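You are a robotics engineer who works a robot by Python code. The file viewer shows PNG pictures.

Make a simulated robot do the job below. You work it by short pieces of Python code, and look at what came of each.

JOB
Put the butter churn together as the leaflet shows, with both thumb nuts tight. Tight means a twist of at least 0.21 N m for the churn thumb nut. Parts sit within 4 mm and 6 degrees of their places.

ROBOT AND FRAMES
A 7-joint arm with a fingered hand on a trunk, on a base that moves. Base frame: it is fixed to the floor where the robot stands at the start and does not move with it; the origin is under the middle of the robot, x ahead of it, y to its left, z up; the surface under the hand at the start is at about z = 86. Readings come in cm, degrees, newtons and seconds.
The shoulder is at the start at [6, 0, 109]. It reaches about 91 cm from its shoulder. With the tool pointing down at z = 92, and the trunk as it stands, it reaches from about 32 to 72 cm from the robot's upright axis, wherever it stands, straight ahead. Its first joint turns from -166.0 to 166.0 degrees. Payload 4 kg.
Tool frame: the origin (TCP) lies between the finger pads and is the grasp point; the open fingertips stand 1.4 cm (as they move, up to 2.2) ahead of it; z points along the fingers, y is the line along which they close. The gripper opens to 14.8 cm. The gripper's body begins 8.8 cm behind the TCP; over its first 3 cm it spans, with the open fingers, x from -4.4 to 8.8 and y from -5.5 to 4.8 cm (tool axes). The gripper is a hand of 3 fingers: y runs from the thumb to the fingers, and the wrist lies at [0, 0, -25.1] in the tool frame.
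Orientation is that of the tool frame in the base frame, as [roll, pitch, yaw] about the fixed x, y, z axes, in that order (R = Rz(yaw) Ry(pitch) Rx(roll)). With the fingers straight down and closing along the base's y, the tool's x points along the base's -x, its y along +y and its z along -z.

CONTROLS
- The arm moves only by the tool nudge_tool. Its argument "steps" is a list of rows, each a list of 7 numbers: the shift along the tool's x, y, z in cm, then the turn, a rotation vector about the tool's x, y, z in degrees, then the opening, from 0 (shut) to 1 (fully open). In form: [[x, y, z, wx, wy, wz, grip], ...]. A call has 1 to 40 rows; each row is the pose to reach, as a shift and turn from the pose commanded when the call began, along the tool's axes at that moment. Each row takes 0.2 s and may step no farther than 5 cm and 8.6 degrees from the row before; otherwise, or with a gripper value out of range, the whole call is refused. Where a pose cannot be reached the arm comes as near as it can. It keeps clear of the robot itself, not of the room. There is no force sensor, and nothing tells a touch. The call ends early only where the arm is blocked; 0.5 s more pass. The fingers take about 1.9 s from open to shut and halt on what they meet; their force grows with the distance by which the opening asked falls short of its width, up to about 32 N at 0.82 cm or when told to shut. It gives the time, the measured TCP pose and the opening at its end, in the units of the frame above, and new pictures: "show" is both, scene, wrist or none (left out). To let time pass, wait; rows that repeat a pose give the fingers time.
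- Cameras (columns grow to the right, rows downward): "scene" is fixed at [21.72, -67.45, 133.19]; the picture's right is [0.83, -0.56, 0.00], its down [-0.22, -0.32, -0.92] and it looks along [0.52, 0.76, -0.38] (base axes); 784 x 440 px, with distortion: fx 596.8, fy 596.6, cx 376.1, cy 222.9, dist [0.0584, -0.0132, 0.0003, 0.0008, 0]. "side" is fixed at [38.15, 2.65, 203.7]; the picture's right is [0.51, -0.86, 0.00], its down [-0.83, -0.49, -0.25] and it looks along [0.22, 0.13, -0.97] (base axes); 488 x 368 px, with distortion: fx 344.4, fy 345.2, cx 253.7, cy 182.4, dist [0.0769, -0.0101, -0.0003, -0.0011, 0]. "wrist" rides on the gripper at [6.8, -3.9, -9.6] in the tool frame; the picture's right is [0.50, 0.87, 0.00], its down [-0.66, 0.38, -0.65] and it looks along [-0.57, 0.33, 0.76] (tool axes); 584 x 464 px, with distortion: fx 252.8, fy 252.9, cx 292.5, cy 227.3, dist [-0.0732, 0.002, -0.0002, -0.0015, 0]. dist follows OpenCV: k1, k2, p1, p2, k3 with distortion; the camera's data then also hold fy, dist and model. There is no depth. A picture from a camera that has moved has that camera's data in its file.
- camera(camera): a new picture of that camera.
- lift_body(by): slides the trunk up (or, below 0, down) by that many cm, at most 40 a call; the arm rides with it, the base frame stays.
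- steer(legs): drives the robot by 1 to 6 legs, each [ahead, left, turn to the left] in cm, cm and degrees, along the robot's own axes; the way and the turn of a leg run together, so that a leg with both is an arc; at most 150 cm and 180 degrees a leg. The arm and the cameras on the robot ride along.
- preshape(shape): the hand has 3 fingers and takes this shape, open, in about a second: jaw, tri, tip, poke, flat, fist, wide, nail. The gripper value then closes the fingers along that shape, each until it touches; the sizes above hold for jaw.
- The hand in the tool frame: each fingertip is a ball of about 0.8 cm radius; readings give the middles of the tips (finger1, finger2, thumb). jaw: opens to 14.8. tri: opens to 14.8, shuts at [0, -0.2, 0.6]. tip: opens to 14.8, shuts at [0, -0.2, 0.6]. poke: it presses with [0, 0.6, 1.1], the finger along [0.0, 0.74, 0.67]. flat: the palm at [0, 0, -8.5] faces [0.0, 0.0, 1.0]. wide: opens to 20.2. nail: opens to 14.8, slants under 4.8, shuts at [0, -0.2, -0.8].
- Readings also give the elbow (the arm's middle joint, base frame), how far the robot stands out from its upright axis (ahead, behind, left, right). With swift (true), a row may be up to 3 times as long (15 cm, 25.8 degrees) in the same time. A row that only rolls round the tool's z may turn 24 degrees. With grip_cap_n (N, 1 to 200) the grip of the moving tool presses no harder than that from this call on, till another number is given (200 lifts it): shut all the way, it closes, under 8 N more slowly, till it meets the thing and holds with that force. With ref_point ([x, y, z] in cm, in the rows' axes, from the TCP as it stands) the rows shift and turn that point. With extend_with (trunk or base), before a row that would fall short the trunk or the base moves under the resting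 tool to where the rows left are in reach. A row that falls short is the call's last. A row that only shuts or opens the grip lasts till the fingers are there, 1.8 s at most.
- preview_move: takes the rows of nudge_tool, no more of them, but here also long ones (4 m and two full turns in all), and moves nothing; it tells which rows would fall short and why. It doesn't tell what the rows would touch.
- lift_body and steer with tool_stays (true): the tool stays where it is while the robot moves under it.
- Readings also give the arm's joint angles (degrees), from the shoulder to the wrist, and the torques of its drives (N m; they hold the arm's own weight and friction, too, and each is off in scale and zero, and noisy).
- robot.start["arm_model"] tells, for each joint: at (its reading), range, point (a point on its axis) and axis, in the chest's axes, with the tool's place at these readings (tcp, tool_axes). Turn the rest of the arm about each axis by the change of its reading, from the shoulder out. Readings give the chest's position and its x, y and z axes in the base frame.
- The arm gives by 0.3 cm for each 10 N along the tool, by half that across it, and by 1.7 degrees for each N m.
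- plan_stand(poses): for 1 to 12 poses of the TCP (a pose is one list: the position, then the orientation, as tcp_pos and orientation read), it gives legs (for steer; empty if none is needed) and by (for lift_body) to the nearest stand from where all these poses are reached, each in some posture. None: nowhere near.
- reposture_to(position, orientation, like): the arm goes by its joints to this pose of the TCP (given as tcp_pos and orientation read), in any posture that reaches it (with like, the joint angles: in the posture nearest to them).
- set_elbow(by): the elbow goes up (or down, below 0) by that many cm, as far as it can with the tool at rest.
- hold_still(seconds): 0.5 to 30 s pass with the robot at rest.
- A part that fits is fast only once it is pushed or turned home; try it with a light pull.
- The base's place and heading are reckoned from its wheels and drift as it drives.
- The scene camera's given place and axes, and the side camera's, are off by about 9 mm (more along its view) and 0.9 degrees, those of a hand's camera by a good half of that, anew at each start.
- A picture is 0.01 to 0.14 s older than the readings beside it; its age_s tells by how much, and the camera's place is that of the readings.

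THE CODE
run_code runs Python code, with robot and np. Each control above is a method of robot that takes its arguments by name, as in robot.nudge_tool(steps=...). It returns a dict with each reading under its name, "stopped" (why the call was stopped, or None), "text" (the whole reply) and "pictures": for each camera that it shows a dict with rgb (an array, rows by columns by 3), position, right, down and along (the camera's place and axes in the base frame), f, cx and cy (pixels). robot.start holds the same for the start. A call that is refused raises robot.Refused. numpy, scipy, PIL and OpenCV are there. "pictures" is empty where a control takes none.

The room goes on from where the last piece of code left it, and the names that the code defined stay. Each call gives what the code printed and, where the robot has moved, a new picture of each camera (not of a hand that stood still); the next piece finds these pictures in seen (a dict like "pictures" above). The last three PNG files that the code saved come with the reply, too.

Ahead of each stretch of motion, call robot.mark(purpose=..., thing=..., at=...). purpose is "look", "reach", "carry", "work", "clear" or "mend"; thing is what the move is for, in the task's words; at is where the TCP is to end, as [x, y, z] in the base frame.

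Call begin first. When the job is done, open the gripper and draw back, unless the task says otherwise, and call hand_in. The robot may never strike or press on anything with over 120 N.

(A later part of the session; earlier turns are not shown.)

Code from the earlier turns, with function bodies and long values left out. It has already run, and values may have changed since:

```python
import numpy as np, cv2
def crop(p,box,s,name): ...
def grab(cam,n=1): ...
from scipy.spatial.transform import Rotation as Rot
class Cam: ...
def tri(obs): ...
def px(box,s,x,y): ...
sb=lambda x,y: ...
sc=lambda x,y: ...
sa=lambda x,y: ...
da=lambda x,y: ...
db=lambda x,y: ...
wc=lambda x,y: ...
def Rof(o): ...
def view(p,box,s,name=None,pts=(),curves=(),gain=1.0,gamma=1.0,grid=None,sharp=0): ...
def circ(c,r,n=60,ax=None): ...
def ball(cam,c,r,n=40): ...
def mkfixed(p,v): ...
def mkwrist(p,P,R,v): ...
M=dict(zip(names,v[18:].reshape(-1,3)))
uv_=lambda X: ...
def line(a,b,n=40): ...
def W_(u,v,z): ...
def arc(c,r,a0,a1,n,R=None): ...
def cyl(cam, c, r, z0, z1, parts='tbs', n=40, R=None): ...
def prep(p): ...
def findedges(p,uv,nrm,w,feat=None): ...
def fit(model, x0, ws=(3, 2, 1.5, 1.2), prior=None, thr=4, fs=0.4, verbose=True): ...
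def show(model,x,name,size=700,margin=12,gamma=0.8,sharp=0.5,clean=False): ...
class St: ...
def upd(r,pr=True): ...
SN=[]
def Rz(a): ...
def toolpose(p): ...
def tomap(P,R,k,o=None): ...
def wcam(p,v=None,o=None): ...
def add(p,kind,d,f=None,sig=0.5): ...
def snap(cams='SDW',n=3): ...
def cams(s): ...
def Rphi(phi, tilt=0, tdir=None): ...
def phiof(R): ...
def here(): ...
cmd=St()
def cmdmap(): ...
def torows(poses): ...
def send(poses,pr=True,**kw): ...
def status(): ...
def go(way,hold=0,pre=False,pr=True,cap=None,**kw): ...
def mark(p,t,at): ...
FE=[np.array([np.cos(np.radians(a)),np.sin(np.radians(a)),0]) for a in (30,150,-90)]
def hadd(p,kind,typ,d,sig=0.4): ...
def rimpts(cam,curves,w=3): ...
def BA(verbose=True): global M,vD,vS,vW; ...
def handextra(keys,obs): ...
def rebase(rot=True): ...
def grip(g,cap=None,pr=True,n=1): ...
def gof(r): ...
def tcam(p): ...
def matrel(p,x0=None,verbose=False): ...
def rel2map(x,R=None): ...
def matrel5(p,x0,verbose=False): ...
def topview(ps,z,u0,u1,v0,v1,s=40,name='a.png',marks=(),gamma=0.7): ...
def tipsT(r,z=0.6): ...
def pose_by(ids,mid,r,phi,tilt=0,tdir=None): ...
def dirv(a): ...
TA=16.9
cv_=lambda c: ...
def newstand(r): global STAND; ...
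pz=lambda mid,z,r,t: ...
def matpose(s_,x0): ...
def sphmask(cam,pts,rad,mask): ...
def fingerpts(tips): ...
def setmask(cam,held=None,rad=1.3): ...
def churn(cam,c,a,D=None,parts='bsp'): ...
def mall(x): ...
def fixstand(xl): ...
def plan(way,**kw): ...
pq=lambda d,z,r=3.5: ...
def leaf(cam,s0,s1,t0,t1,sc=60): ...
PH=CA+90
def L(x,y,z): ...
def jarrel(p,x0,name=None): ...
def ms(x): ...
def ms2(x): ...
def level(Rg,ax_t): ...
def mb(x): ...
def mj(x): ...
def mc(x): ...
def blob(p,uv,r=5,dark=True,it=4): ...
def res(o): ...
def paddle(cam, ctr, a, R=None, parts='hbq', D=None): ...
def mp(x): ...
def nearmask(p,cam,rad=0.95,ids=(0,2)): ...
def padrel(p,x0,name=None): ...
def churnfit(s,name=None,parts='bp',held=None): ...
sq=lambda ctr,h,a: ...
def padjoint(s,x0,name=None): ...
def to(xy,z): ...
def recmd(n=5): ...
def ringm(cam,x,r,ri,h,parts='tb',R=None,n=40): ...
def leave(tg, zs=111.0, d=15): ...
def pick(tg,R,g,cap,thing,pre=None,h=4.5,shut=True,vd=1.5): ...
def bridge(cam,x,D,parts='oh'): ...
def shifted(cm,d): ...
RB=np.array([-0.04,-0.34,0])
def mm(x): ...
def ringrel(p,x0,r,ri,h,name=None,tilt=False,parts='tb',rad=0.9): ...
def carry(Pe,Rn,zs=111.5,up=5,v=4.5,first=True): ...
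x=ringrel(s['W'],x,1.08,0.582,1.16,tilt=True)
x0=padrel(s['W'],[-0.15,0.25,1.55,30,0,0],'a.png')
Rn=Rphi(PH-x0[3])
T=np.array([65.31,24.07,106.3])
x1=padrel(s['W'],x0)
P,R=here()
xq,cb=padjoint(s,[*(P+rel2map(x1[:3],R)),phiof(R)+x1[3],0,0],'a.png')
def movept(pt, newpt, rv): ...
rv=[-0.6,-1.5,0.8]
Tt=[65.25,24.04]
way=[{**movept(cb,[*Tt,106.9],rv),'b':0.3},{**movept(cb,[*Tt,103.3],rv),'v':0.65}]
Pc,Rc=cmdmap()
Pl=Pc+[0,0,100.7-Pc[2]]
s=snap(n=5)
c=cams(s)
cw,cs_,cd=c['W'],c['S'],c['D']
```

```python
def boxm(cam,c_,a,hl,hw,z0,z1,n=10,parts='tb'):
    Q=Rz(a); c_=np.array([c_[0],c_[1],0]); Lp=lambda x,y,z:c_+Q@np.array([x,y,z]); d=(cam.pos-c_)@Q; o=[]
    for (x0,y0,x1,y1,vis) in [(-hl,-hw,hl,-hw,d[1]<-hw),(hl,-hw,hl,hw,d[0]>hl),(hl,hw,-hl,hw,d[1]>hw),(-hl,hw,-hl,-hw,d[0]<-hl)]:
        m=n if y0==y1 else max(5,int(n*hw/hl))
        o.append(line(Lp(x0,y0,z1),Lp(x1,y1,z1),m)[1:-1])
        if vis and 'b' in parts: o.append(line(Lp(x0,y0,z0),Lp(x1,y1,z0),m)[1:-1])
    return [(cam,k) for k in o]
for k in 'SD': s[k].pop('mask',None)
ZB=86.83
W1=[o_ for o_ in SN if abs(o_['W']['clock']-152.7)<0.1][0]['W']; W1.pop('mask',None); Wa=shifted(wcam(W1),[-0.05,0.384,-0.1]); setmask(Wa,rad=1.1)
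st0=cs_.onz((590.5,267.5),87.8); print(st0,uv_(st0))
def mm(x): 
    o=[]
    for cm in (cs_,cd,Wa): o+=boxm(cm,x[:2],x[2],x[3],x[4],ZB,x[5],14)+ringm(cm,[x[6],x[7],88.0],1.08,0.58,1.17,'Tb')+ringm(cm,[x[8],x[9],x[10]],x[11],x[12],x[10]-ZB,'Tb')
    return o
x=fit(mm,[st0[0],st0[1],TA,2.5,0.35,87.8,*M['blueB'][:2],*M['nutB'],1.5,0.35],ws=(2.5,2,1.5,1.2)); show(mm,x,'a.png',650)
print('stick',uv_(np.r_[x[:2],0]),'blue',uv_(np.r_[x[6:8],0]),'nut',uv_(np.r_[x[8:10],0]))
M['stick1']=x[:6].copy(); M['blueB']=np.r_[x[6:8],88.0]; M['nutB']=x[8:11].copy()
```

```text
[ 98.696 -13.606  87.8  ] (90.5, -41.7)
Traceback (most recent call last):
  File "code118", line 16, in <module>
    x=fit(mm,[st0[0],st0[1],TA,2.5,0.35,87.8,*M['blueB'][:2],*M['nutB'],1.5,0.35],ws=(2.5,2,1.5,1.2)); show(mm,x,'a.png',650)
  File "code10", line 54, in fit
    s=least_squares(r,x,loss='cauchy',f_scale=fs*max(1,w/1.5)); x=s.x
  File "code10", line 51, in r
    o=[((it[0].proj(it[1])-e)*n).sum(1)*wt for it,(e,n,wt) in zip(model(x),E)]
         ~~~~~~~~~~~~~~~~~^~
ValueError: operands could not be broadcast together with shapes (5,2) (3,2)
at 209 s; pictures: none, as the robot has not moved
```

```python
def boxm(cam,c_,a,hl,hw,z0,z1,n=10,parts='tb',m2=5,ref=None):
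    Q=Rz(a); c_=np.array([c_[0],c_[1],0]); Lp=lambda x,y,z:c_+Q@np.array([x,y,z]); o=[]
    d=(cam.pos-c_)@Q if ref is None else (cam.pos-np.array([ref[0],ref[1],0]))@Rz(ref[2]); HL,HW=(hl,hw) if ref is None else ref[3:5]
    for (x0,y0,x1,y1,vis) in [(-hl,-hw,hl,-hw,d[1]<-HW),(hl,-hw,hl,hw,d[0]>HL),(hl,hw,-hl,hw,d[1]>HW),(-hl,hw,-hl,-hw,d[0]<-HL)]:
        m=n if y0==y1 else m2
        o.append(line(Lp(x0,y0,z1),Lp(x1,y1,z1),m)[1:-1])
        if vis and 'b' in parts: o.append(line(Lp(x0,y0,z0),Lp(x1,y1,z0),m)[1:-1])
    return [(cam,k) for k in o]
ref=[st0[0],st0[1],TA,2.5,0.35]
def mm(x): 
    o=[]
    for cm in (cs_,cd,Wa): o+=boxm(cm,x[:2],x[2],x[3],x[4],ZB,x[5],14,ref=ref)+ringm(cm,[x[6],x[7],88.0],1.08,0.58,1.17,'Tb')+ringm(cm,[x[8],x[9],x[10]],x[11],x[12],x[10]-ZB,'Tb')
    return o
x=fit(mm,[*ref,87.8,*M['blueB'][:2],*M['nutB'],1.5,0.35],ws=(2.5,2,1.5,1.2)); show(mm,x,'a.png',650)
print('stick',uv_(np.r_[x[:2],0]),'blue',uv_(np.r_[x[6:8],0]),'nut',uv_(np.r_[x[8:10],0]))
M['stick1']=x[:6].copy(); M['blueB']=np.r_[x[6:8],88.0]; M['nutB']=x[8:11].copy()
```

```text
fit [ 98.413 -13.869  17.537   2.49    0.386  88.022  96.504 -11.375  93.112 -16.706  88.221   1.4     0.36 ] sd [0.04  0.022 0.468 0.035 0.011 0.028 0.017 0.016 0.029 0.02  0.028 0.02  0.015] med 0.19 n 436 / 495
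stick (90.1, -41.9) blue (89.0, -38.9) nut (84.2, -43.1)
at 209 s; pictures: a.png
```

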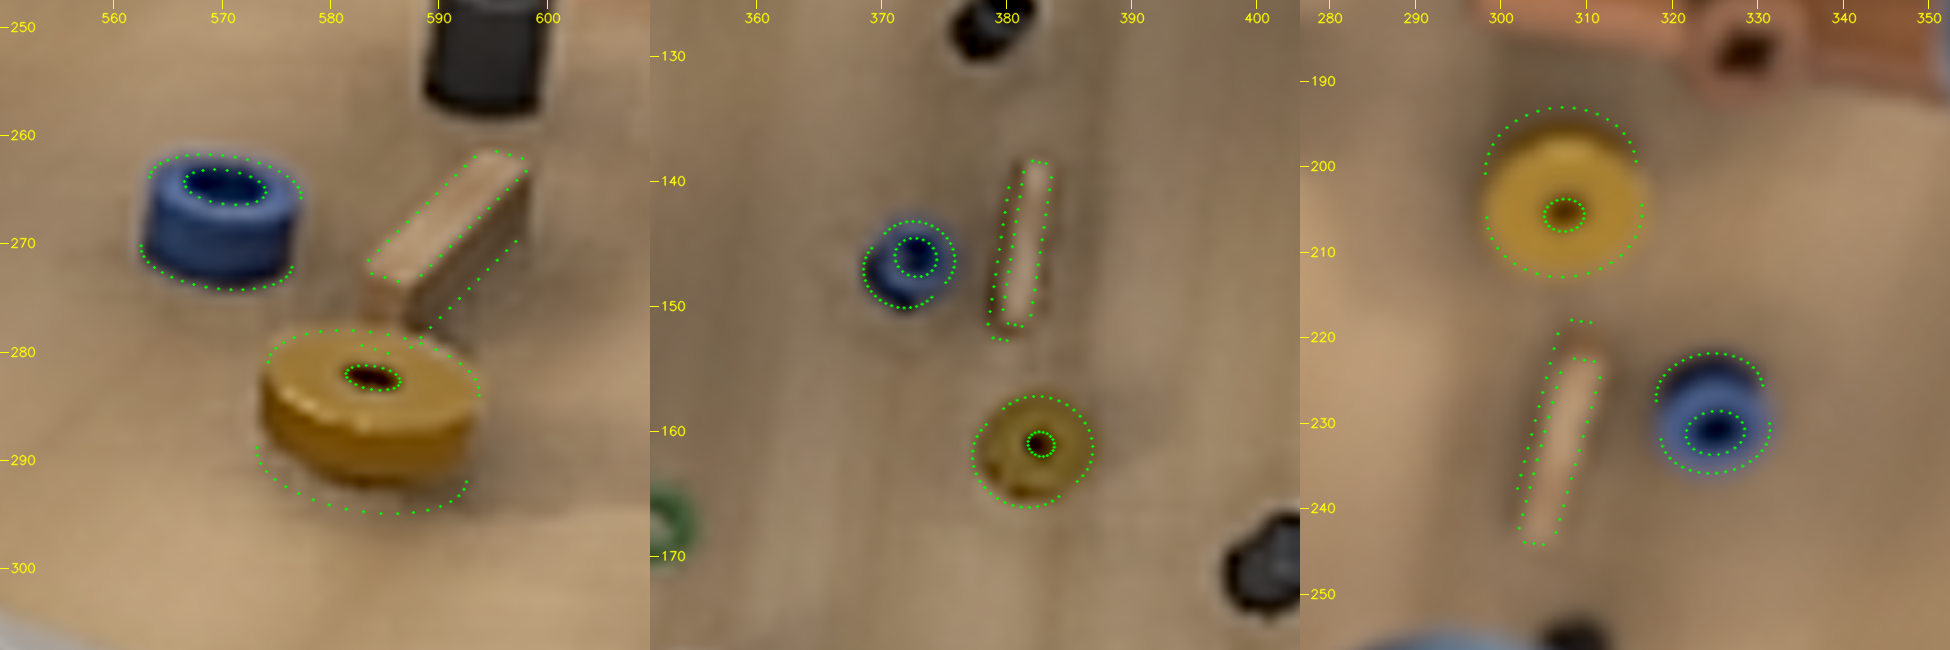

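```python
def nailpts(r):
    o=[];rad=[]
    for e in FE:
        J=[e*r+[0,0,-0.8],e*(r+2.1)+[0,0,-1.75],e*(0.5*r+4.9)+[0,0,-5.2],e*3.7+[0,0,-8.7]]; Rr=[0.82,0.95,1.15,1.15]
        for i in range(3): o+=list(np.linspace(J[i],J[i+1],8)); rad+=list(np.linspace(Rr[i],Rr[i+1],8))
    return np.array(o),np.array(rad)
def dcyl(X,c_,r,z1,z0=80):
    dr=np.hypot(X[:,0]-c_[0],X[:,1]-c_[1])-r; dz=np.maximum(X[:,2]-z1,z0-X[:,2])
    return np.hypot(np.maximum(dr,0),np.maximum(dz,0))+np.minimum(np.maximum(dr,dz),0)
def dbox(X,c_,a,hl,hw,z1,z0=80):
    q=(X-[c_[0],c_[1],0])@Rz(a); d=np.c_[np.abs(q[:,0])-hl,np.abs(q[:,1])-hw,np.maximum(X[:,2]-z1,z0-X[:,2])]
    return np.linalg.norm(np.maximum(d,0),axis=1)+np.minimum(d.max(1),0)
OB={'stick1':lambda X:dbox(X,M['stick1'][:2],*M['stick1'][2:6]),'nutB':lambda X:dcyl(X,M['nutB'],1.45,88.25),'blkB':lambda X:dcyl(X,M['blkB'],0.9,88.9)}
def clear(P,R,r,obs,pts=nailpts):
    F,rad=pts(r); X=np.array(P)+F@R.T
    return {k:round(float((f(X)-rad).min()),2) for k,f in obs.items()}
for ph in range(-30,91,5):
    print(ph,clear([*M['blueB'][:2],86.85],Rphi(ph),2.35,OB),clear([*M['blueB'][:2],86.85],Rphi(ph),1.6,OB))
```

```text
-30 {'stick1': -0.72, 'nutB': 0.78, 'blkB': 2.99} {'stick1': -0.5, 'nutB': 1.09, 'blkB': 3.16}
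-25 {'stick1': -0.66, 'nutB': 0.44, 'blkB': 2.58} {'stick1': -0.41, 'nutB': 0.83, 'blkB': 2.8}
-20 {'stick1': -0.53, 'nutB': 0.13, 'blkB': 2.19} {'stick1': -0.29, 'nutB': 0.6, 'blkB': 2.46}
-15 {'stick1': -0.38, 'nutB': -0.12, 'blkB': 1.83} {'stick1': -0.13, 'nutB': 0.43, 'blkB': 2.15}
-10 {'stick1': -0.14, 'nutB': -0.3, 'blkB': 1.5} {'stick1': 0.08, 'nutB': 0.31, 'blkB': 1.87}
-5 {'stick1': 0.18, 'nutB': -0.39, 'blkB': 1.22} {'stick1': 0.3, 'nutB': 0.25, 'blkB': 1.65}
0 {'stick1': 0.09, 'nutB': -0.39, 'blkB': 1.01} {'stick1': 0.06, 'nutB': 0.25, 'blkB': 1.49}
5 {'stick1': -0.16, 'nutB': -0.3, 'blkB': 0.89} {'stick1': -0.18, 'nutB': 0.31, 'blkB': 1.39}
10 {'stick1': -0.42, 'nutB': -0.13, 'blkB': 0.86} {'stick1': -0.41, 'nutB': 0.43, 'blkB': 1.37}
15 {'stick1': -0.67, 'nutB': 0.12, 'blkB': 0.93} {'stick1': -0.61, 'nutB': 0.6, 'blkB': 1.42}
20 {'stick1': -0.91, 'nutB': 0.43, 'blkB': 1.09} {'stick1': -0.7, 'nutB': 0.82, 'blkB': 1.55}
25 {'stick1': -0.96, 'nutB': 0.77, 'blkB': 1.33} {'stick1': -0.72, 'nutB': 1.09, 'blkB': 1.74}
30 {'stick1': -0.96, 'nutB': 1.13, 'blkB': 1.63} {'stick1': -0.72, 'nutB': 1.38, 'blkB': 1.99}
35 {'stick1': -0.96, 'nutB': 1.51, 'blkB': 1.98} {'stick1': -0.74, 'nutB': 1.69, 'blkB': 2.28}
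40 {'stick1': -0.96, 'nutB': 1.89, 'blkB': 2.36} {'stick1': -0.78, 'nutB': 1.99, 'blkB': 2.6}
45 {'stick1': -0.96, 'nutB': 2.28, 'blkB': 2.76} {'stick1': -0.8, 'nutB': 2.31, 'blkB': 2.95}
50 {'stick1': -0.96, 'nutB': 2.64, 'blkB': 3.17} {'stick1': -0.8, 'nutB': 2.63, 'blkB': 3.31}
55 {'stick1': -0.96, 'nutB': 2.98, 'blkB': 3.59} {'stick1': -0.78, 'nutB': 2.95, 'blkB': 3.67}
60 {'stick1': -0.96, 'nutB': 2.99, 'blkB': 4.0} {'stick1': -0.74, 'nutB': 2.96, 'blkB': 4.03}
65 {'stick1': -0.96, 'nutB': 2.65, 'blkB': 4.41} {'stick1': -0.72, 'nutB': 2.63, 'blkB': 4.39}
70 {'stick1': -0.96, 'nutB': 2.28, 'blkB': 4.64} {'stick1': -0.72, 'nutB': 2.31, 'blkB': 4.59}
75 {'stick1': -0.91, 'nutB': 1.9, 'blkB': 4.23} {'stick1': -0.7, 'nutB': 2.0, 'blkB': 4.24}
80 {'stick1': -0.84, 'nutB': 1.52, 'blkB': 3.82} {'stick1': -0.63, 'nutB': 1.69, 'blkB': 3.87}
85 {'stick1': -0.84, 'nutB': 1.14, 'blkB': 3.41} {'stick1': -0.59, 'nutB': 1.38, 'blkB': 3.51}
90 {'stick1': -0.72, 'nutB': 0.78, 'blkB': 2.99} {'stick1': -0.5, 'nutB': 1.09, 'blkB': 3.16}
at 209 s; pictures: none, as the robot has not moved
```

```python
def snapat(t): return [o_ for o_ in SN if abs(o_['W']['clock']-t)<0.15][-1]
o_=snapat(179.2); cc=cams(o_); cwx=shifted(cc['W'],[0.05,0.34,0.1]); P_,R_=tomap(o_['W']['P2'],o_['W']['R2'],5); P_=P_+[0.05,0.34,0.1]
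for nm,i,a,b in (('f1 dist',0,(411,186),(503,360)),('th dist',2,(179,178.5),(563,382)),('th mid',2,(67,220),(575,367))):
    X,e=tri([(cwx,a),(cc['S'],b)]); t=R_.T@(X-P_); print(nm,'r',round(t@FE[i],2),'side',round(np.cross(FE[i],t)[2],2),'z',round(t[2],2),e)
print(o_['W']['tips'])
def jawpts(r):
    F=fingerpts(tipsT(r)); rad=np.tile(np.r_[np.linspace(1.15,1.15,7),np.linspace(1.15,0.9,7),np.linspace(0.9,0.82,7)],3); return F,rad
for ph in range(-25,21,5):
    print(ph,clear([*M['blueB'][:2],ZB+1.42],Rphi(ph),2.35,OB,jawpts),clear([*M['blueB'][:2],ZB+1.42],Rphi(ph),1.6,OB,jawpts))
F,rad=nailpts(2.6); X=P_+F@R_.T
view(o_['S'],(485,325,595,400),10,'a.png',gamma=0.7,sharp=0.8,grid=10,curves=[ball(cc['S'],X[i],rad[i],16) for i in (0,7,15,48,55,63)])
```

```text
f1 dist r 4.62 side -0.73 z -1.48 [array([-0., -0.]), array([-0., -0.])]
th dist r 4.74 side 0.78 z -1.31 [array([ 0. , -0.1]), array([ 0.2, -0.2])]
th mid r 6.17 side 0.84 z -4.35 [array([ 0., -0.]), array([ 0., -0.])]
[[ 2.22  1.31 -0.78]
 [-2.2   1.28 -0.82]
 [ 0.03 -2.59 -0.87]]
-25 {'stick1': -0.32, 'nutB': 0.89, 'blkB': 2.9} {'stick1': 0.04, 'nutB': 1.29, 'blkB': 3.17}
-20 {'stick1': -0.14, 'nutB': 0.66, 'blkB': 2.58} {'stick1': 0.19, 'nutB': 1.12, 'blkB': 2.9}
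-15 {'stick1': 0.05, 'nutB': 0.48, 'blkB': 2.29} {'stick1': 0.35, 'nutB': 0.98, 'blkB': 2.65}
-10 {'stick1': 0.26, 'nutB': 0.36, 'blkB': 2.03} {'stick1': 0.53, 'nutB': 0.89, 'blkB': 2.44}
-5 {'stick1': 0.34, 'nutB': 0.3, 'blkB': 1.82} {'stick1': 0.38, 'nutB': 0.84, 'blkB': 2.27}
0 {'stick1': 0.11, 'nutB': 0.3, 'blkB': 1.67} {'stick1': 0.18, 'nutB': 0.84, 'blkB': 2.15}
5 {'stick1': -0.14, 'nutB': 0.36, 'blkB': 1.58} {'stick1': -0.0, 'nutB': 0.89, 'blkB': 2.08}
10 {'stick1': -0.39, 'nutB': 0.48, 'blkB': 1.56} {'stick1': -0.16, 'nutB': 0.98, 'blkB': 2.06}
15 {'stick1': -0.63, 'nutB': 0.66, 'blkB': 1.61} {'stick1': -0.27, 'nutB': 1.11, 'blkB': 2.1}
20 {'stick1': -0.72, 'nutB': 0.88, 'blkB': 1.72} {'stick1': -0.35, 'nutB': 1.28, 'blkB': 2.19}
at 209 s; pictures: a.png
```

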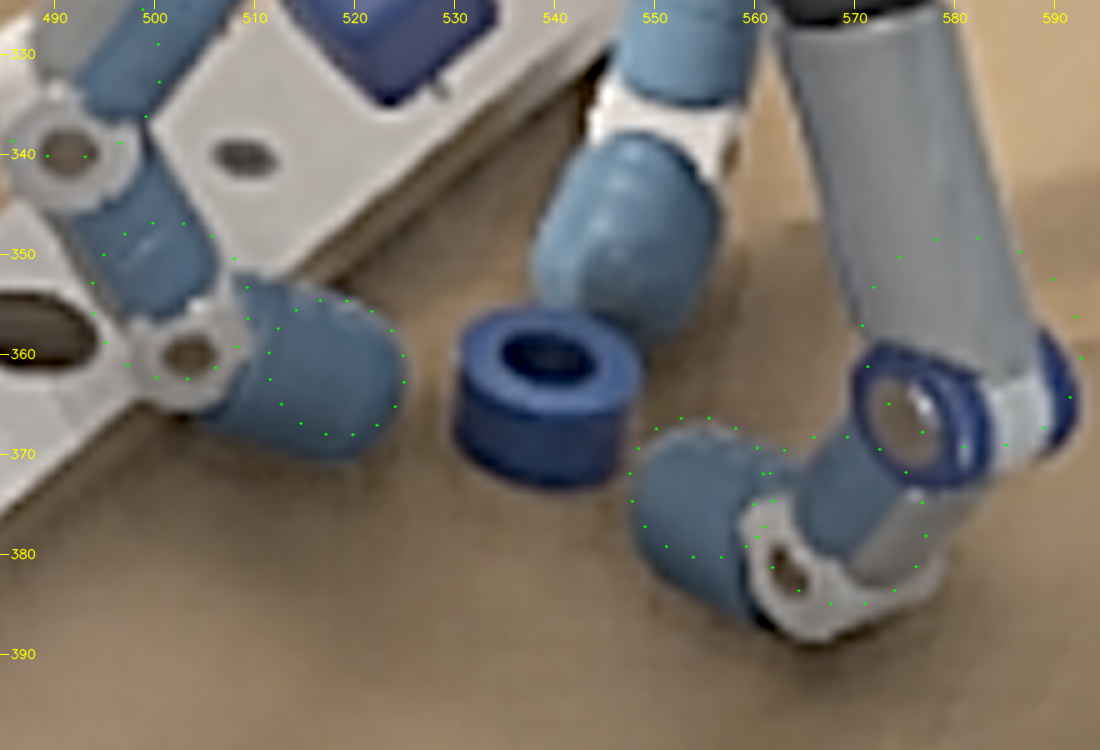

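```python
def nailpts(r):
    o=[];rad=[]
    for e in FE:
        J=[e*r+[0,0,-0.8],e*(r+2.1)+[0,0,-1.4],e*(0.55*r+4.75)+[0,0,-4.35],e*3.7+[0,0,-8.7]]; Rr=[0.9,0.98,1.15,1.15]
        for i in range(3): o+=list(np.linspace(J[i],J[i+1],8)); rad+=list(np.linspace(Rr[i],Rr[i+1],8))
    return np.array(o),np.array(rad)
tg=np.array([*M['blueB'][:2],ZB-0.08+1.42])+RB; Rg=Rphi(-7.5)
mark('reach','blue spacer',tg)
r=robot.preshape(shape='jaw'); upd(r,False); cmd.g=1.0
way=[dict(P=leave(tg,110.5),g=0.55,b=6),dict(P=tg+[-1.5,1.5,7],R=Rg,g=gof(2.5),b=2),dict(P=tg+[0,0,3.2],g=gof(2.25),v=2)]
go(way,v=4.5,acc=1.1)
s=snap(n=5); c=cams(s); print(here()[0]); cw,cs_=c['W'],c['S']
setmask(cw,rad=1.0); nearmask(s['W'],tcam(s['W']))
def mm(x):
    cm=shifted(cw,x[:3]); st=M['stick1']
    return ringm(cm,M['blueB'],1.08,0.582,1.16,'tb')+boxm(cm,st[:2],*st[2:5],ZB,st[5],14,ref=st)
xo=fit(mm,[0.04,0.34,0.08],ws=(5,3,2,1.5)); show(mm,xo,'a.png',800,margin=40)
x=ringrel(s['W'],[0,0,88.0-xo[2]-here()[0][2]],1.08,0.582,1.16)
```

```text
t 213.8 map [ 96.25 -11.76  91.41] phi -7.4 meas-cmd [-0.21 -0.05  0.04] [0.18 0.24 0.06] w 2.93 g 0.196 
  q [18.9, 60.9, 6.4, 55.8, -6.1, 63.8, -49.3] tq [-0.33, -20.05, 0.59, -6.25, -0.04, -0.07, 0.02] chest z 114.43 
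  tips [[1.57, 0.88, 0.53], [-1.8, 0.96, 0.51], [0.0, -2.03, 0.47]]
[ 96.412 -11.7    91.469]
fit [-0.087  0.275 -0.037] sd [0.024 0.007 0.043] med 0.21 n 87 / 125
fit [ 0.174  0.067 -3.421] sd [0.028 0.006 0.048] med 0.18 n 74 / 80
at 214 s; pictures: scene, wrist, side, a.png
```

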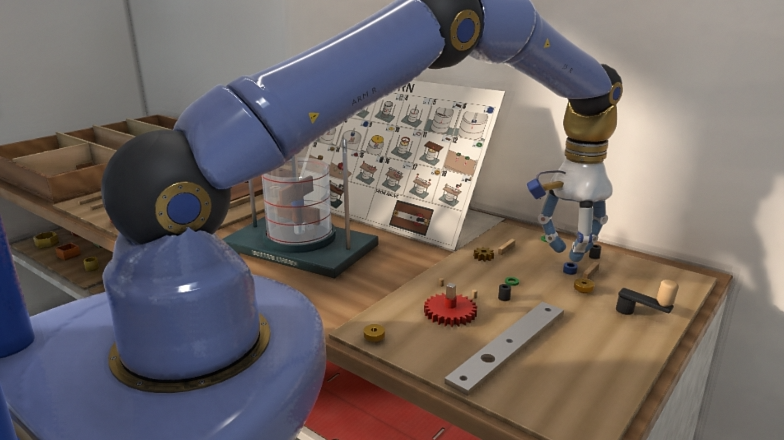

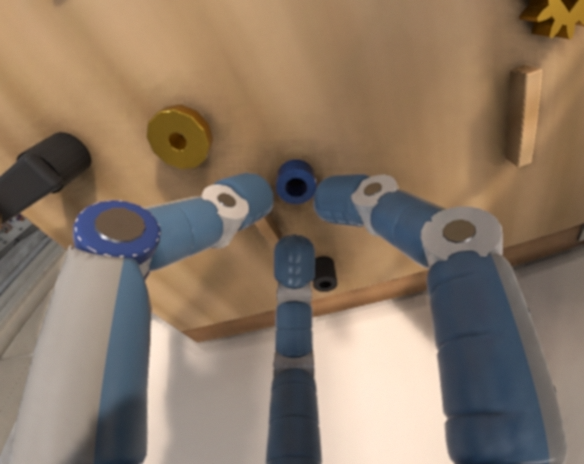

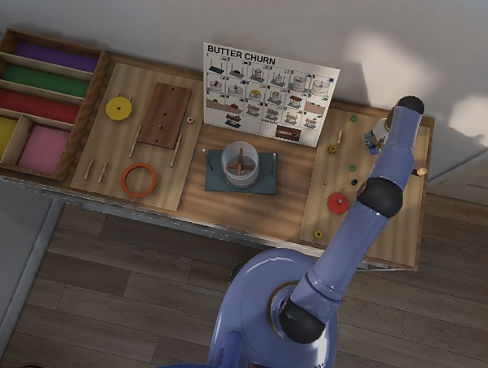

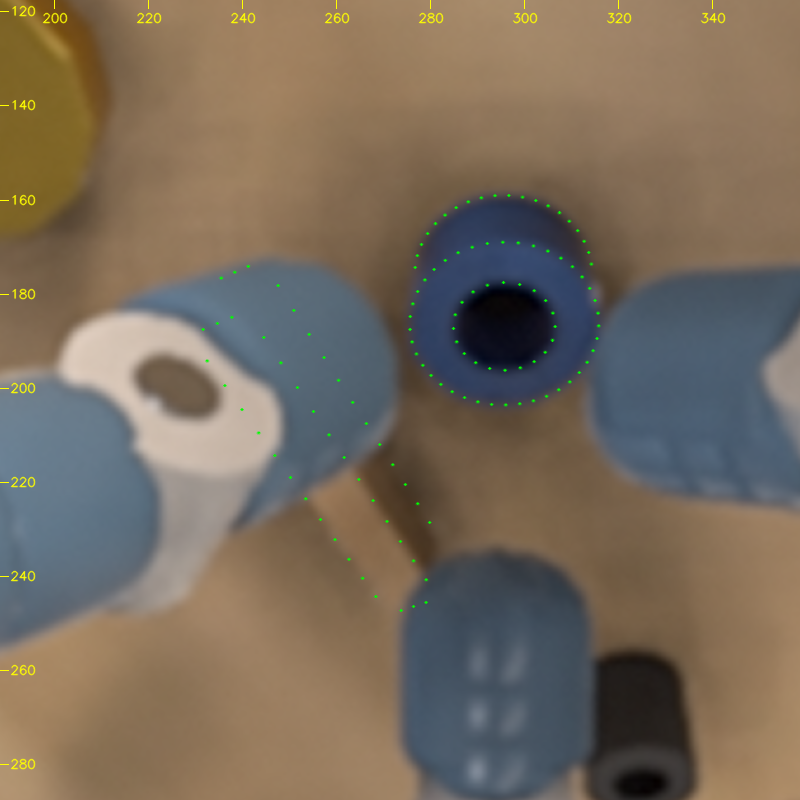

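```python
Pc,Rc=cmdmap(); d=rel2map([0.174,0.067,0]); g=gof(2.42)
send([(Pc+d*0.5+[0,0,-0.3],Rc,g),(Pc+d+[0,0,-0.8],Rc,g),(Pc+d+[0,0,-1.4],Rc,g),(Pc+d+[0,0,-2.1],Rc,g),(Pc+d+[0,0,-2.7],Rc,g),(Pc+d+[0,0,-3.05],Rc,g),(Pc+d+[0,0,-3.2],Rc,g)])
s=snap(n=5); c=cams(s); print(here()[0]); cw,cs_=c['W'],c['S']
x=ringrel(s['W'],[0,0,-0.22],1.08,0.582,1.16,'a.png')
view(s['S'],(535,230,625,300),12,'c.png',gamma=0.8,sharp=0.8,grid=10)
```

```text
t 215.4 map [ 96.58 -11.69  88.39] phi -7.4 meas-cmd [-0.06 -0.01  0.22] [0.12 0.16 0.06] w 3.17 g 0.219 
  q [18.7, 64.2, 6.2, 54.8, -6.3, 61.3, -49.2] tq [-0.75, -18.4, 0.47, -5.72, -0.01, -0.22, 0.01] chest z 114.44 
  tips [[2.16, 1.19, 0.56], [-2.05, 1.23, 0.56], [0.04, -2.36, 0.54]]
[ 96.594 -11.825  88.243]
fit [-0.146  0.003 -0.278] sd [0.022 0.005 0.029] med 0.21 n 78 / 80
at 215 s; pictures: scene, wrist, side, a.png, c.png
```

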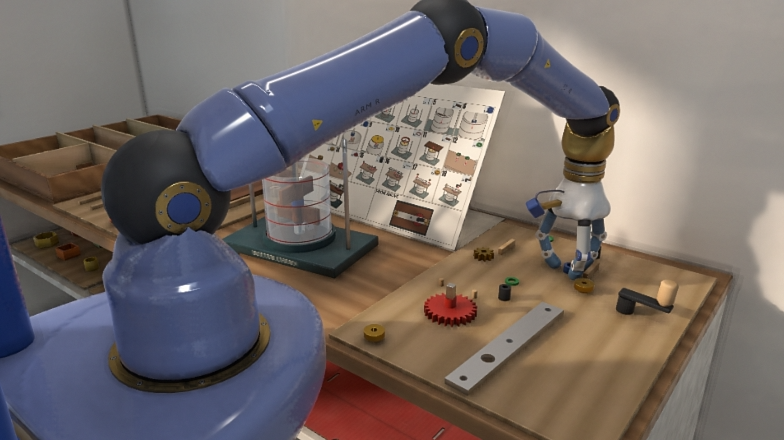

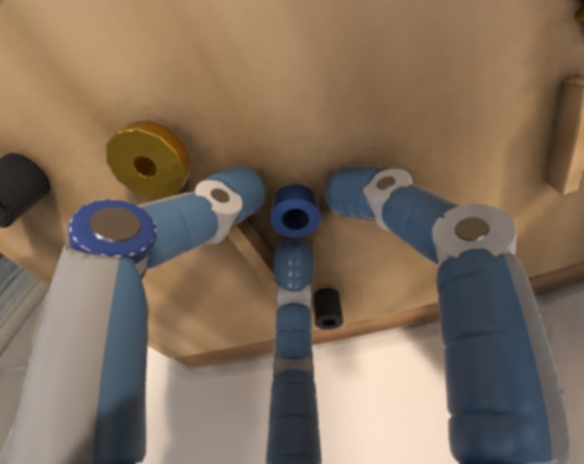

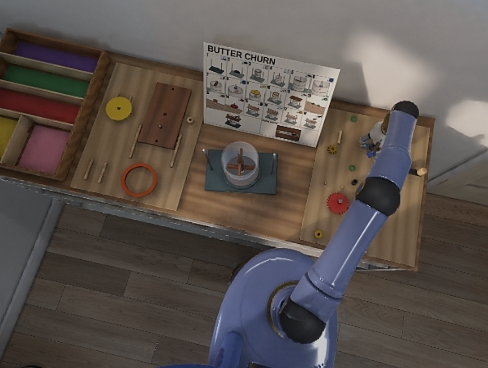

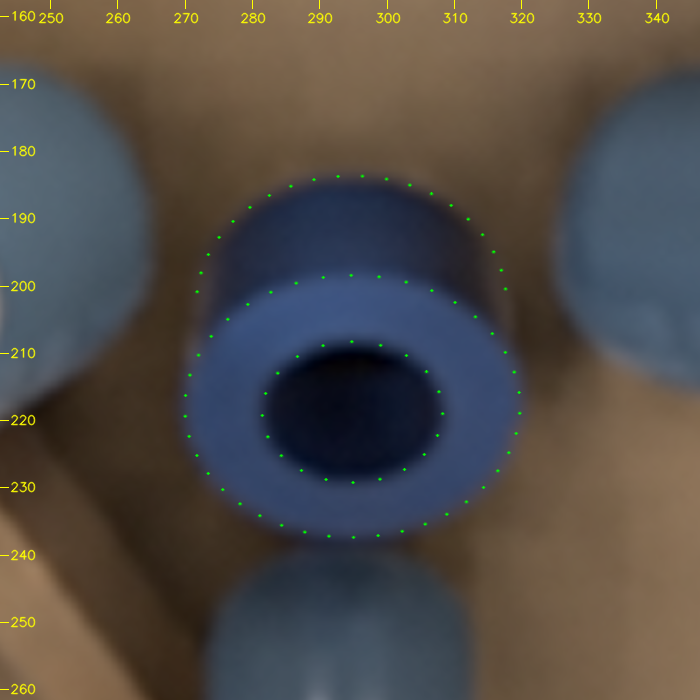

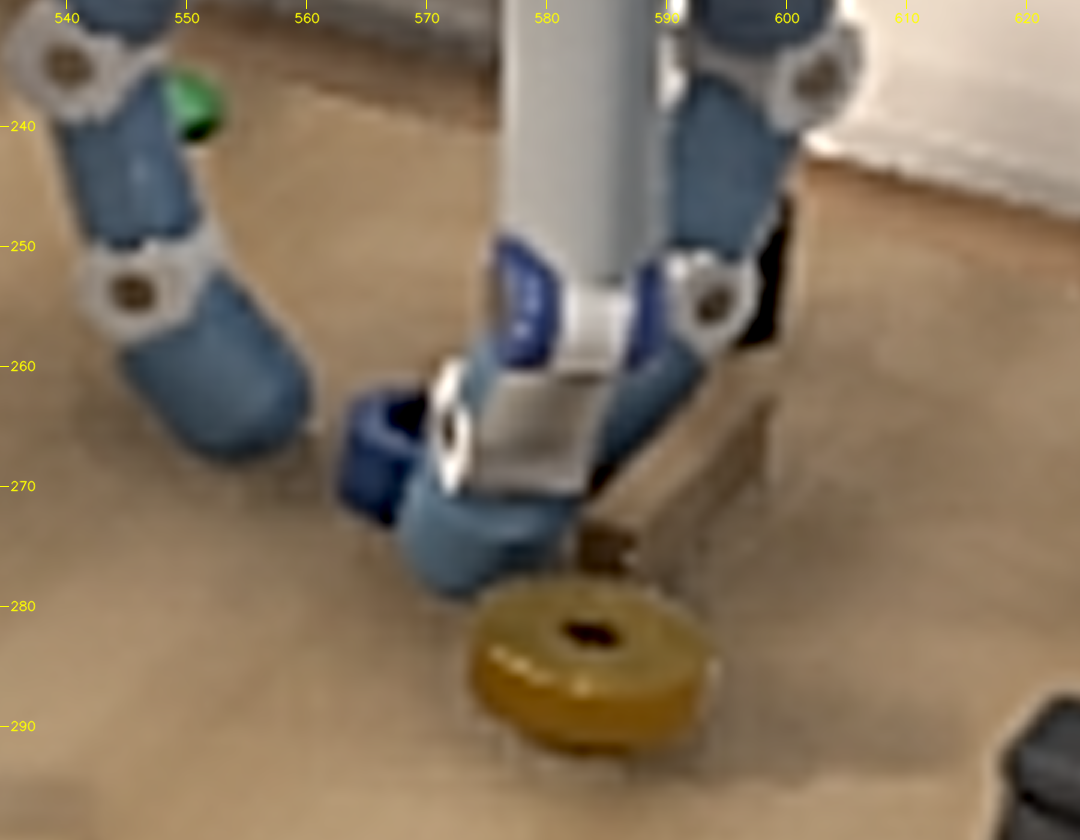

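```python
grip(0,cap=5)
s=snap(n=4); c=cams(s); print(here()[0]); cw,cs_=c['W'],c['S']
x=ringrel(s['W'],[0,0,-0.22],1.08,0.582,1.16,'a.png',tilt=True)
```

```text
t 216.1 map [ 96.54 -11.73  88.41] phi -7.4 meas-cmd [-0.1  -0.05  0.24] [0.04 0.22 0.06] w 1.77 g 0.000 
  q [18.7, 64.2, 6.1, 54.8, -6.3, 61.4, -49.1] tq [-0.86, -18.58, 1.14, -5.58, 0.27, -0.23, -0.03] chest z 114.44 
  tips [[1.73, 0.9, 0.56], [-1.68, 0.93, 0.55], [-0.06, -1.67, 0.58]]
[ 96.555 -11.871  88.268]
fit [ 0.01   0.032 -0.297 -0.953 -0.635] sd [0.025 0.007 0.034 1.002 0.509] med 0.15 n 63 / 80
at 216 s; pictures: scene, wrist, side, a.png
```

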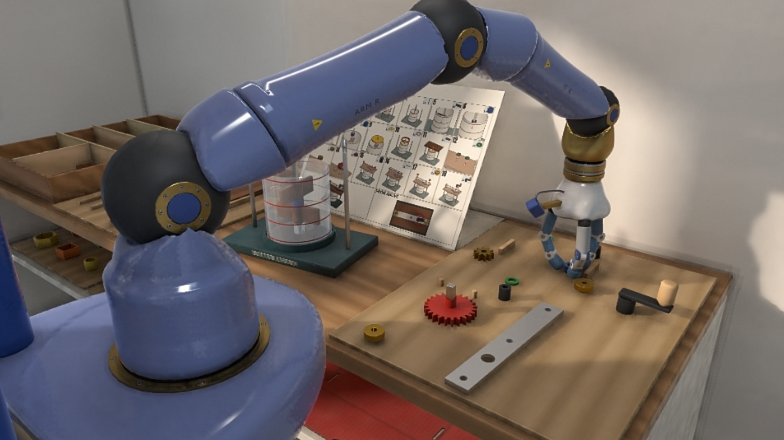

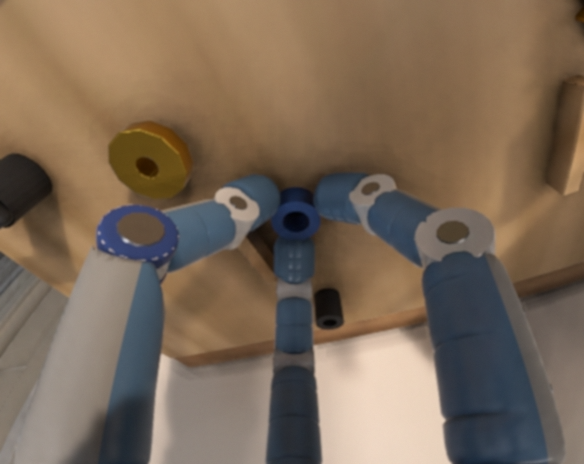

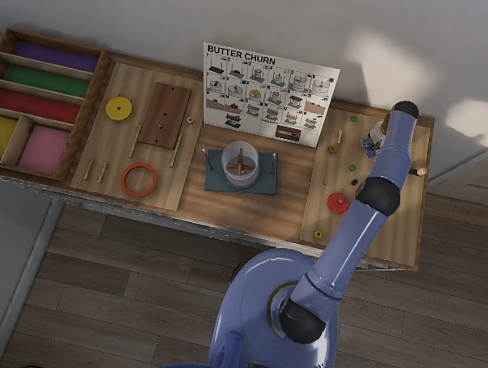

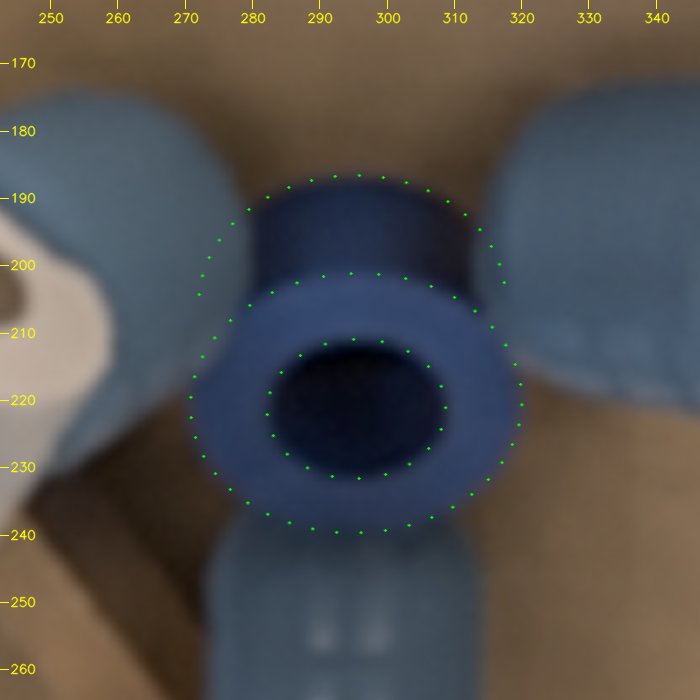

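```python
Pc,Rc=cmdmap(); mark('carry','blue spacer',L(0,0,100.5))
send([(Pc+[0,0,z],Rc,0) for z in (0.08,0.12,0.14,0.16)])
s=snap('W',n=3); x=ringrel(s['W'],x,1.08,0.582,1.16,'a.png',tilt=True)
```

```text
t 217.1 map [ 96.58 -11.67  88.41] phi -7.4 meas-cmd [-0.06  0.01  0.08] [0.12 0.16 0.06] w 1.69 g 0.000 
  q [18.8, 64.1, 6.2, 54.9, -6.2, 61.3, -49.2] tq [-0.11, -20.34, 0.79, -6.19, 0.0, -0.03, -0.04] chest z 114.43 
  tips [[1.42, 0.95, 0.61], [-1.58, 0.92, 0.65], [-0.01, -1.51, 0.59]]
fit [ 0.062  0.022 -0.273  0.192 -1.29 ] sd [0.029 0.007 0.039 1.147 0.552] med 0.17 n 51 / 80
at 217 s; pictures: scene, wrist, side, a.png
```

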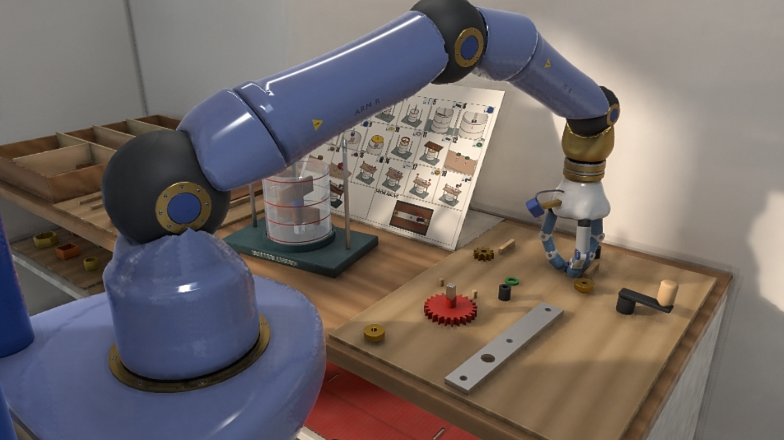

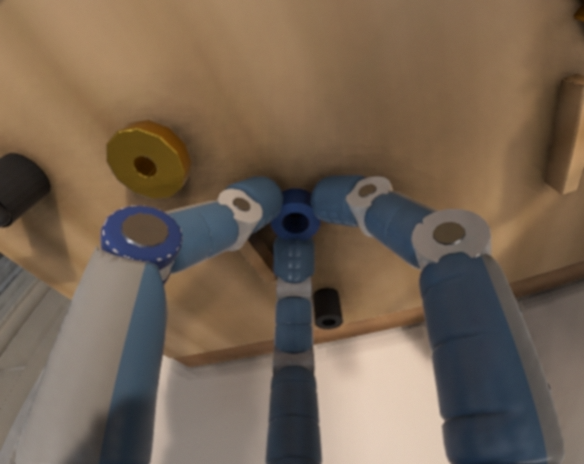

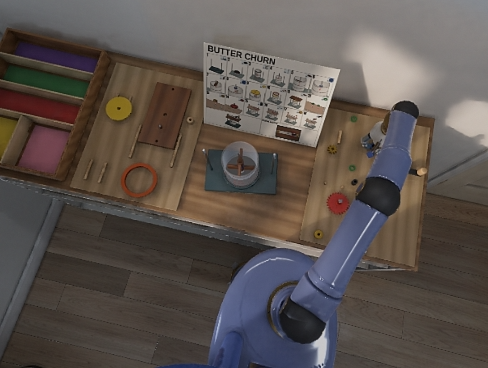

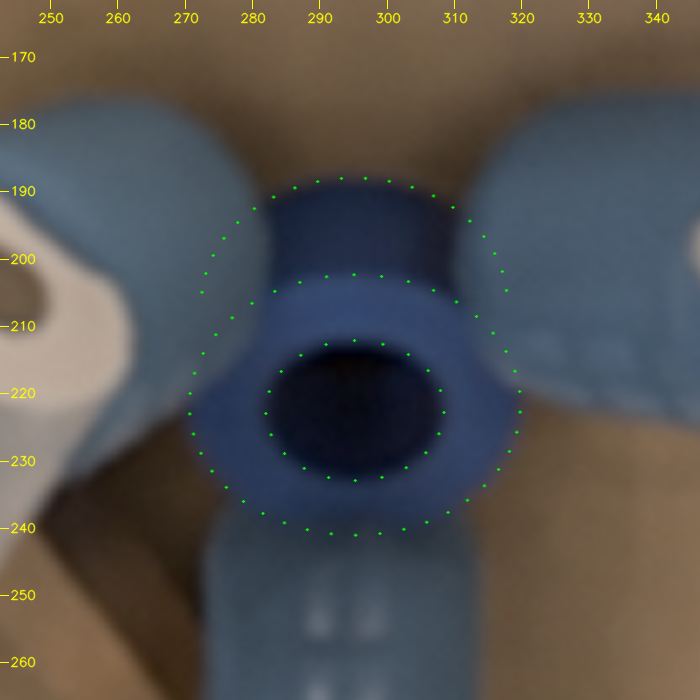

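```python
Pc,Rc=cmdmap()
send([(Pc+[0,0,z],Rc,0) for z in (0.3,0.9,1.7,2.5,3.3)])
s=snap('W',n=3); x=ringrel(s['W'],x,1.08,0.582,1.16,'a.png',tilt=True)
```

```text
t 218.5 map [ 96.52 -11.68  91.67] phi -7.4 meas-cmd [-0.12 -0.    0.04] [0.2  0.1  0.05] w 1.69 g 0.000 
  q [18.8, 61.1, 6.4, 54.8, -6.1, 64.3, -49.2] tq [-0.33, -19.52, 0.63, -6.76, 0.0, 0.08, -0.02] chest z 114.43 
  tips [[1.42, 0.95, 0.61], [-1.58, 0.92, 0.65], [-0.01, -1.51, 0.59]]
fit [ 0.087  0.01  -0.318  1.602 -1.352] sd [0.028 0.007 0.037 1.133 0.695] med 0.11 n 47 / 80
at 219 s; pictures: scene, wrist, side, a.png
```

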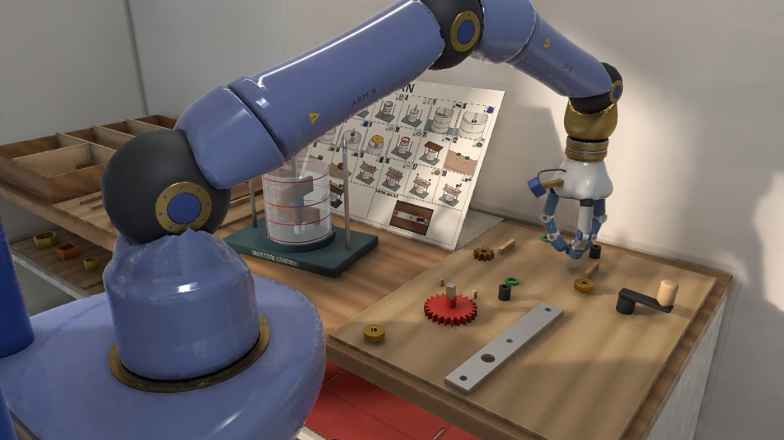

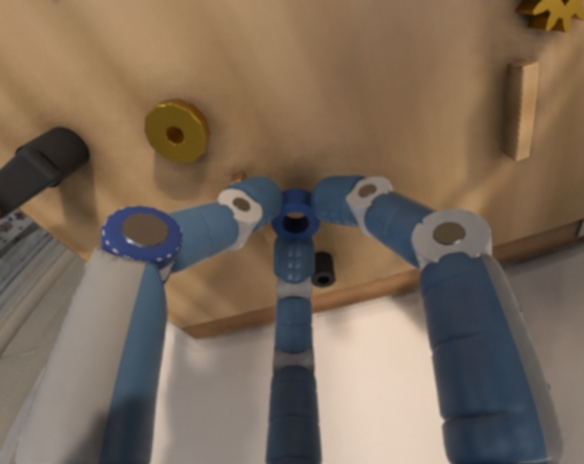

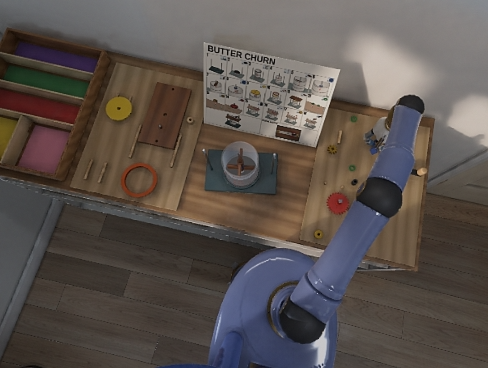

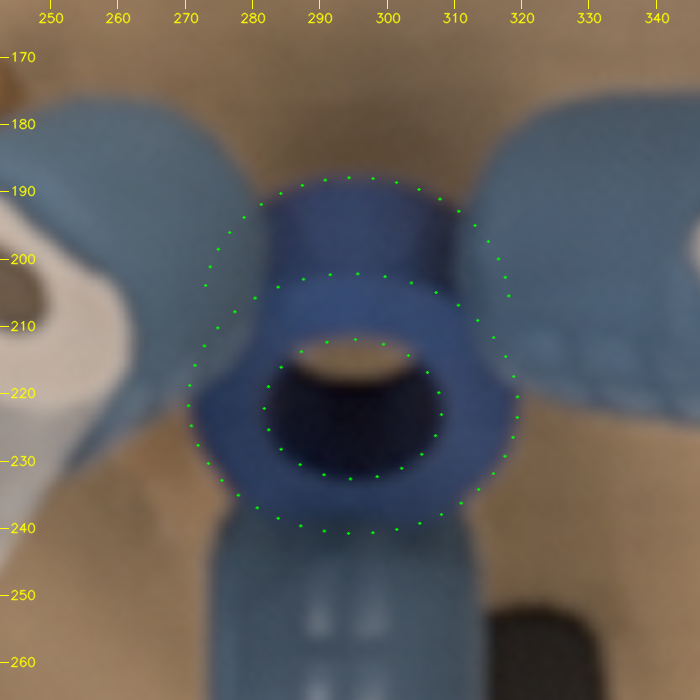

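```python
Rn=Rphi(24); T=np.array([65.30,24.07,106.3])
carry(T+[0,0,1.7+1.16]-rel2map(x[:3],Rn),Rn,zs=112,up=3)
s=snap(n=4); c=cams(s); print(here()[0]); cw,cs_=c['W'],c['S']
x=ringrel(s['W'],x,1.08,0.582,1.16,tilt=True)
P,R=here(); ct=P+rel2map(x[:3],R); print(ct)
view(s['W'],(262,140,326,245),9,'a.png',gamma=0.8,gain=1.2,sharp=0.8,grid=10,curves=[cw.proj(circ(ct,0.58,20)),cw.proj(sq([*ct[:2],104.38],0.36,PH)),(cw.proj(circ([*ct[:2],106.3],0.12,10)),2)])
view(s['S'],(262,105,327,160),14,'b.png',gamma=0.8,sharp=0.8,grid=5,pts=[cs_.proj(T)],curves=[cs_.proj(circ(ct-[0,0,1.16],1.08,20))])
```

```text
t 222.5 map [ 65.2   24.11 109.49] phi 23.8 meas-cmd [-0.03  0.08  0.01] [ 0.01  0.1  -0.24] w 1.71 g 0.000 
  q [-16.5, 24.2, 22.7, 90.6, -9.6, 67.4, -26.1] tq [-0.01, -13.23, 1.52, -6.51, 0.06, -0.06, -0.05] chest z 114.43 
  tips [[1.42, 0.95, 0.61], [-1.58, 0.92, 0.65], [-0.01, -1.51, 0.59]]
[ 65.189  23.889 109.405]
fit [ 0.154  0.045 -0.358  1.27  -1.699] sd [0.028 0.007 0.036 0.967 0.63 ] med 0.15 n 51 / 80
[ 65.31   23.991 109.047]
at 223 s; pictures: scene, wrist, side, a.png, b.png
```

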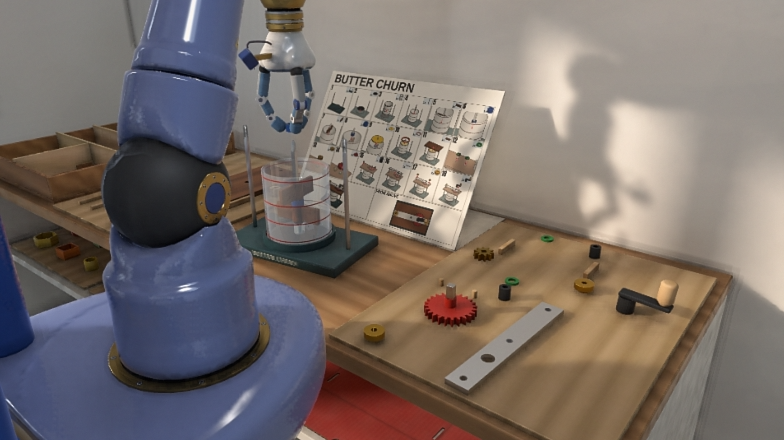

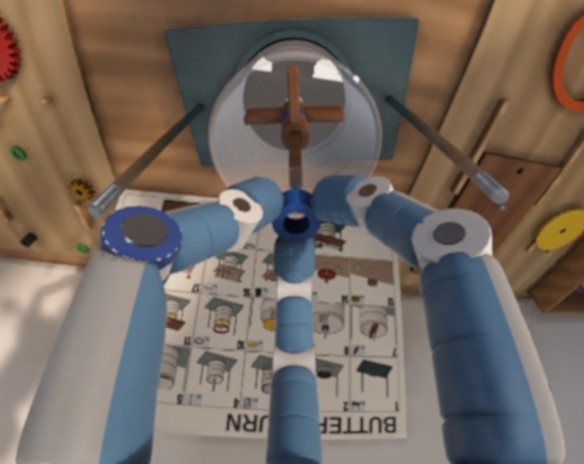

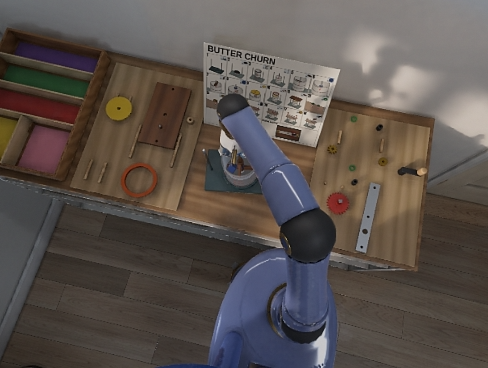

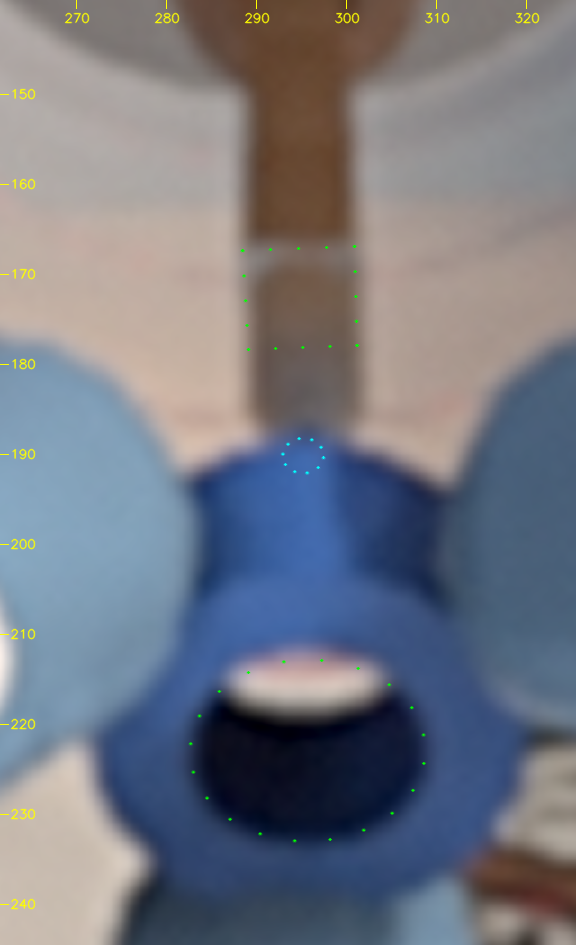

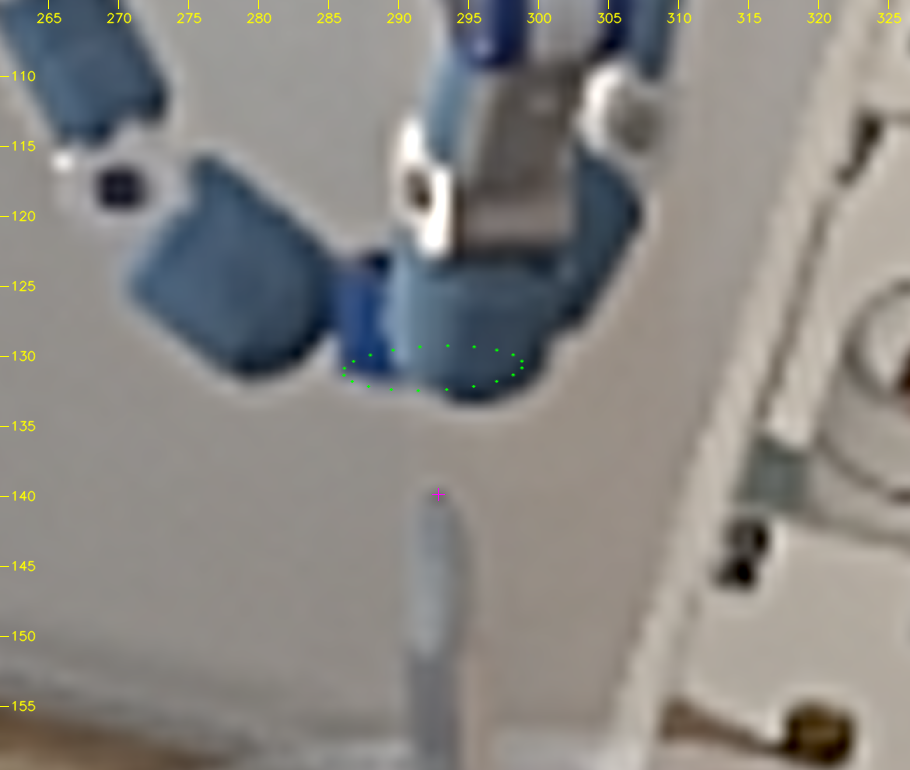

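```python
Pc,Rc=cmdmap(); d=np.array([-0.02,0.02,0])
go([dict(P=Pc+d+[0,0,106.6-P[2]],b=0.3),dict(P=Pc+d+[0,0,105.2-P[2]],v=0.7,b=0.3),dict(P=Pc+d+[0,0,100.3-P[2]],v=1.3)],v=1.0,acc=0.5)
s=snap(n=3); c=cams(s); cw,cs_=c['W'],c['S']
x=ringrel(s['W'],x,1.08,0.582,1.16,'a.png',tilt=True,parts='Fb')
view(s['S'],(255,125,335,250),7,'b.png',gamma=0.9,sharp=0.8,grid=10)
```

```text
t 225.1 map [ 65.14  24.02 100.3 ] phi 23.8 meas-cmd [-0.07 -0.03 -0.07] [ 0.01  0.1  -0.24] w 1.71 g 0.000 
  q [-17.8, 30.5, 20.9, 98.0, -12.7, 54.0, -23.7] tq [-0.33, -13.39, 1.51, -5.91, -0.02, -0.1, 0.0] chest z 114.43 
  tips [[1.52, 0.86, 0.57], [-1.58, 0.92, 0.65], [-0.01, -1.51, 0.59]]
fit [-0.005  0.057 -0.154  3.279  0.761] sd [0.069 0.012 0.101 2.221 1.033] med 0.2 n 25 / 60
at 225 s; pictures: scene, wrist, side, a.png, b.png
```

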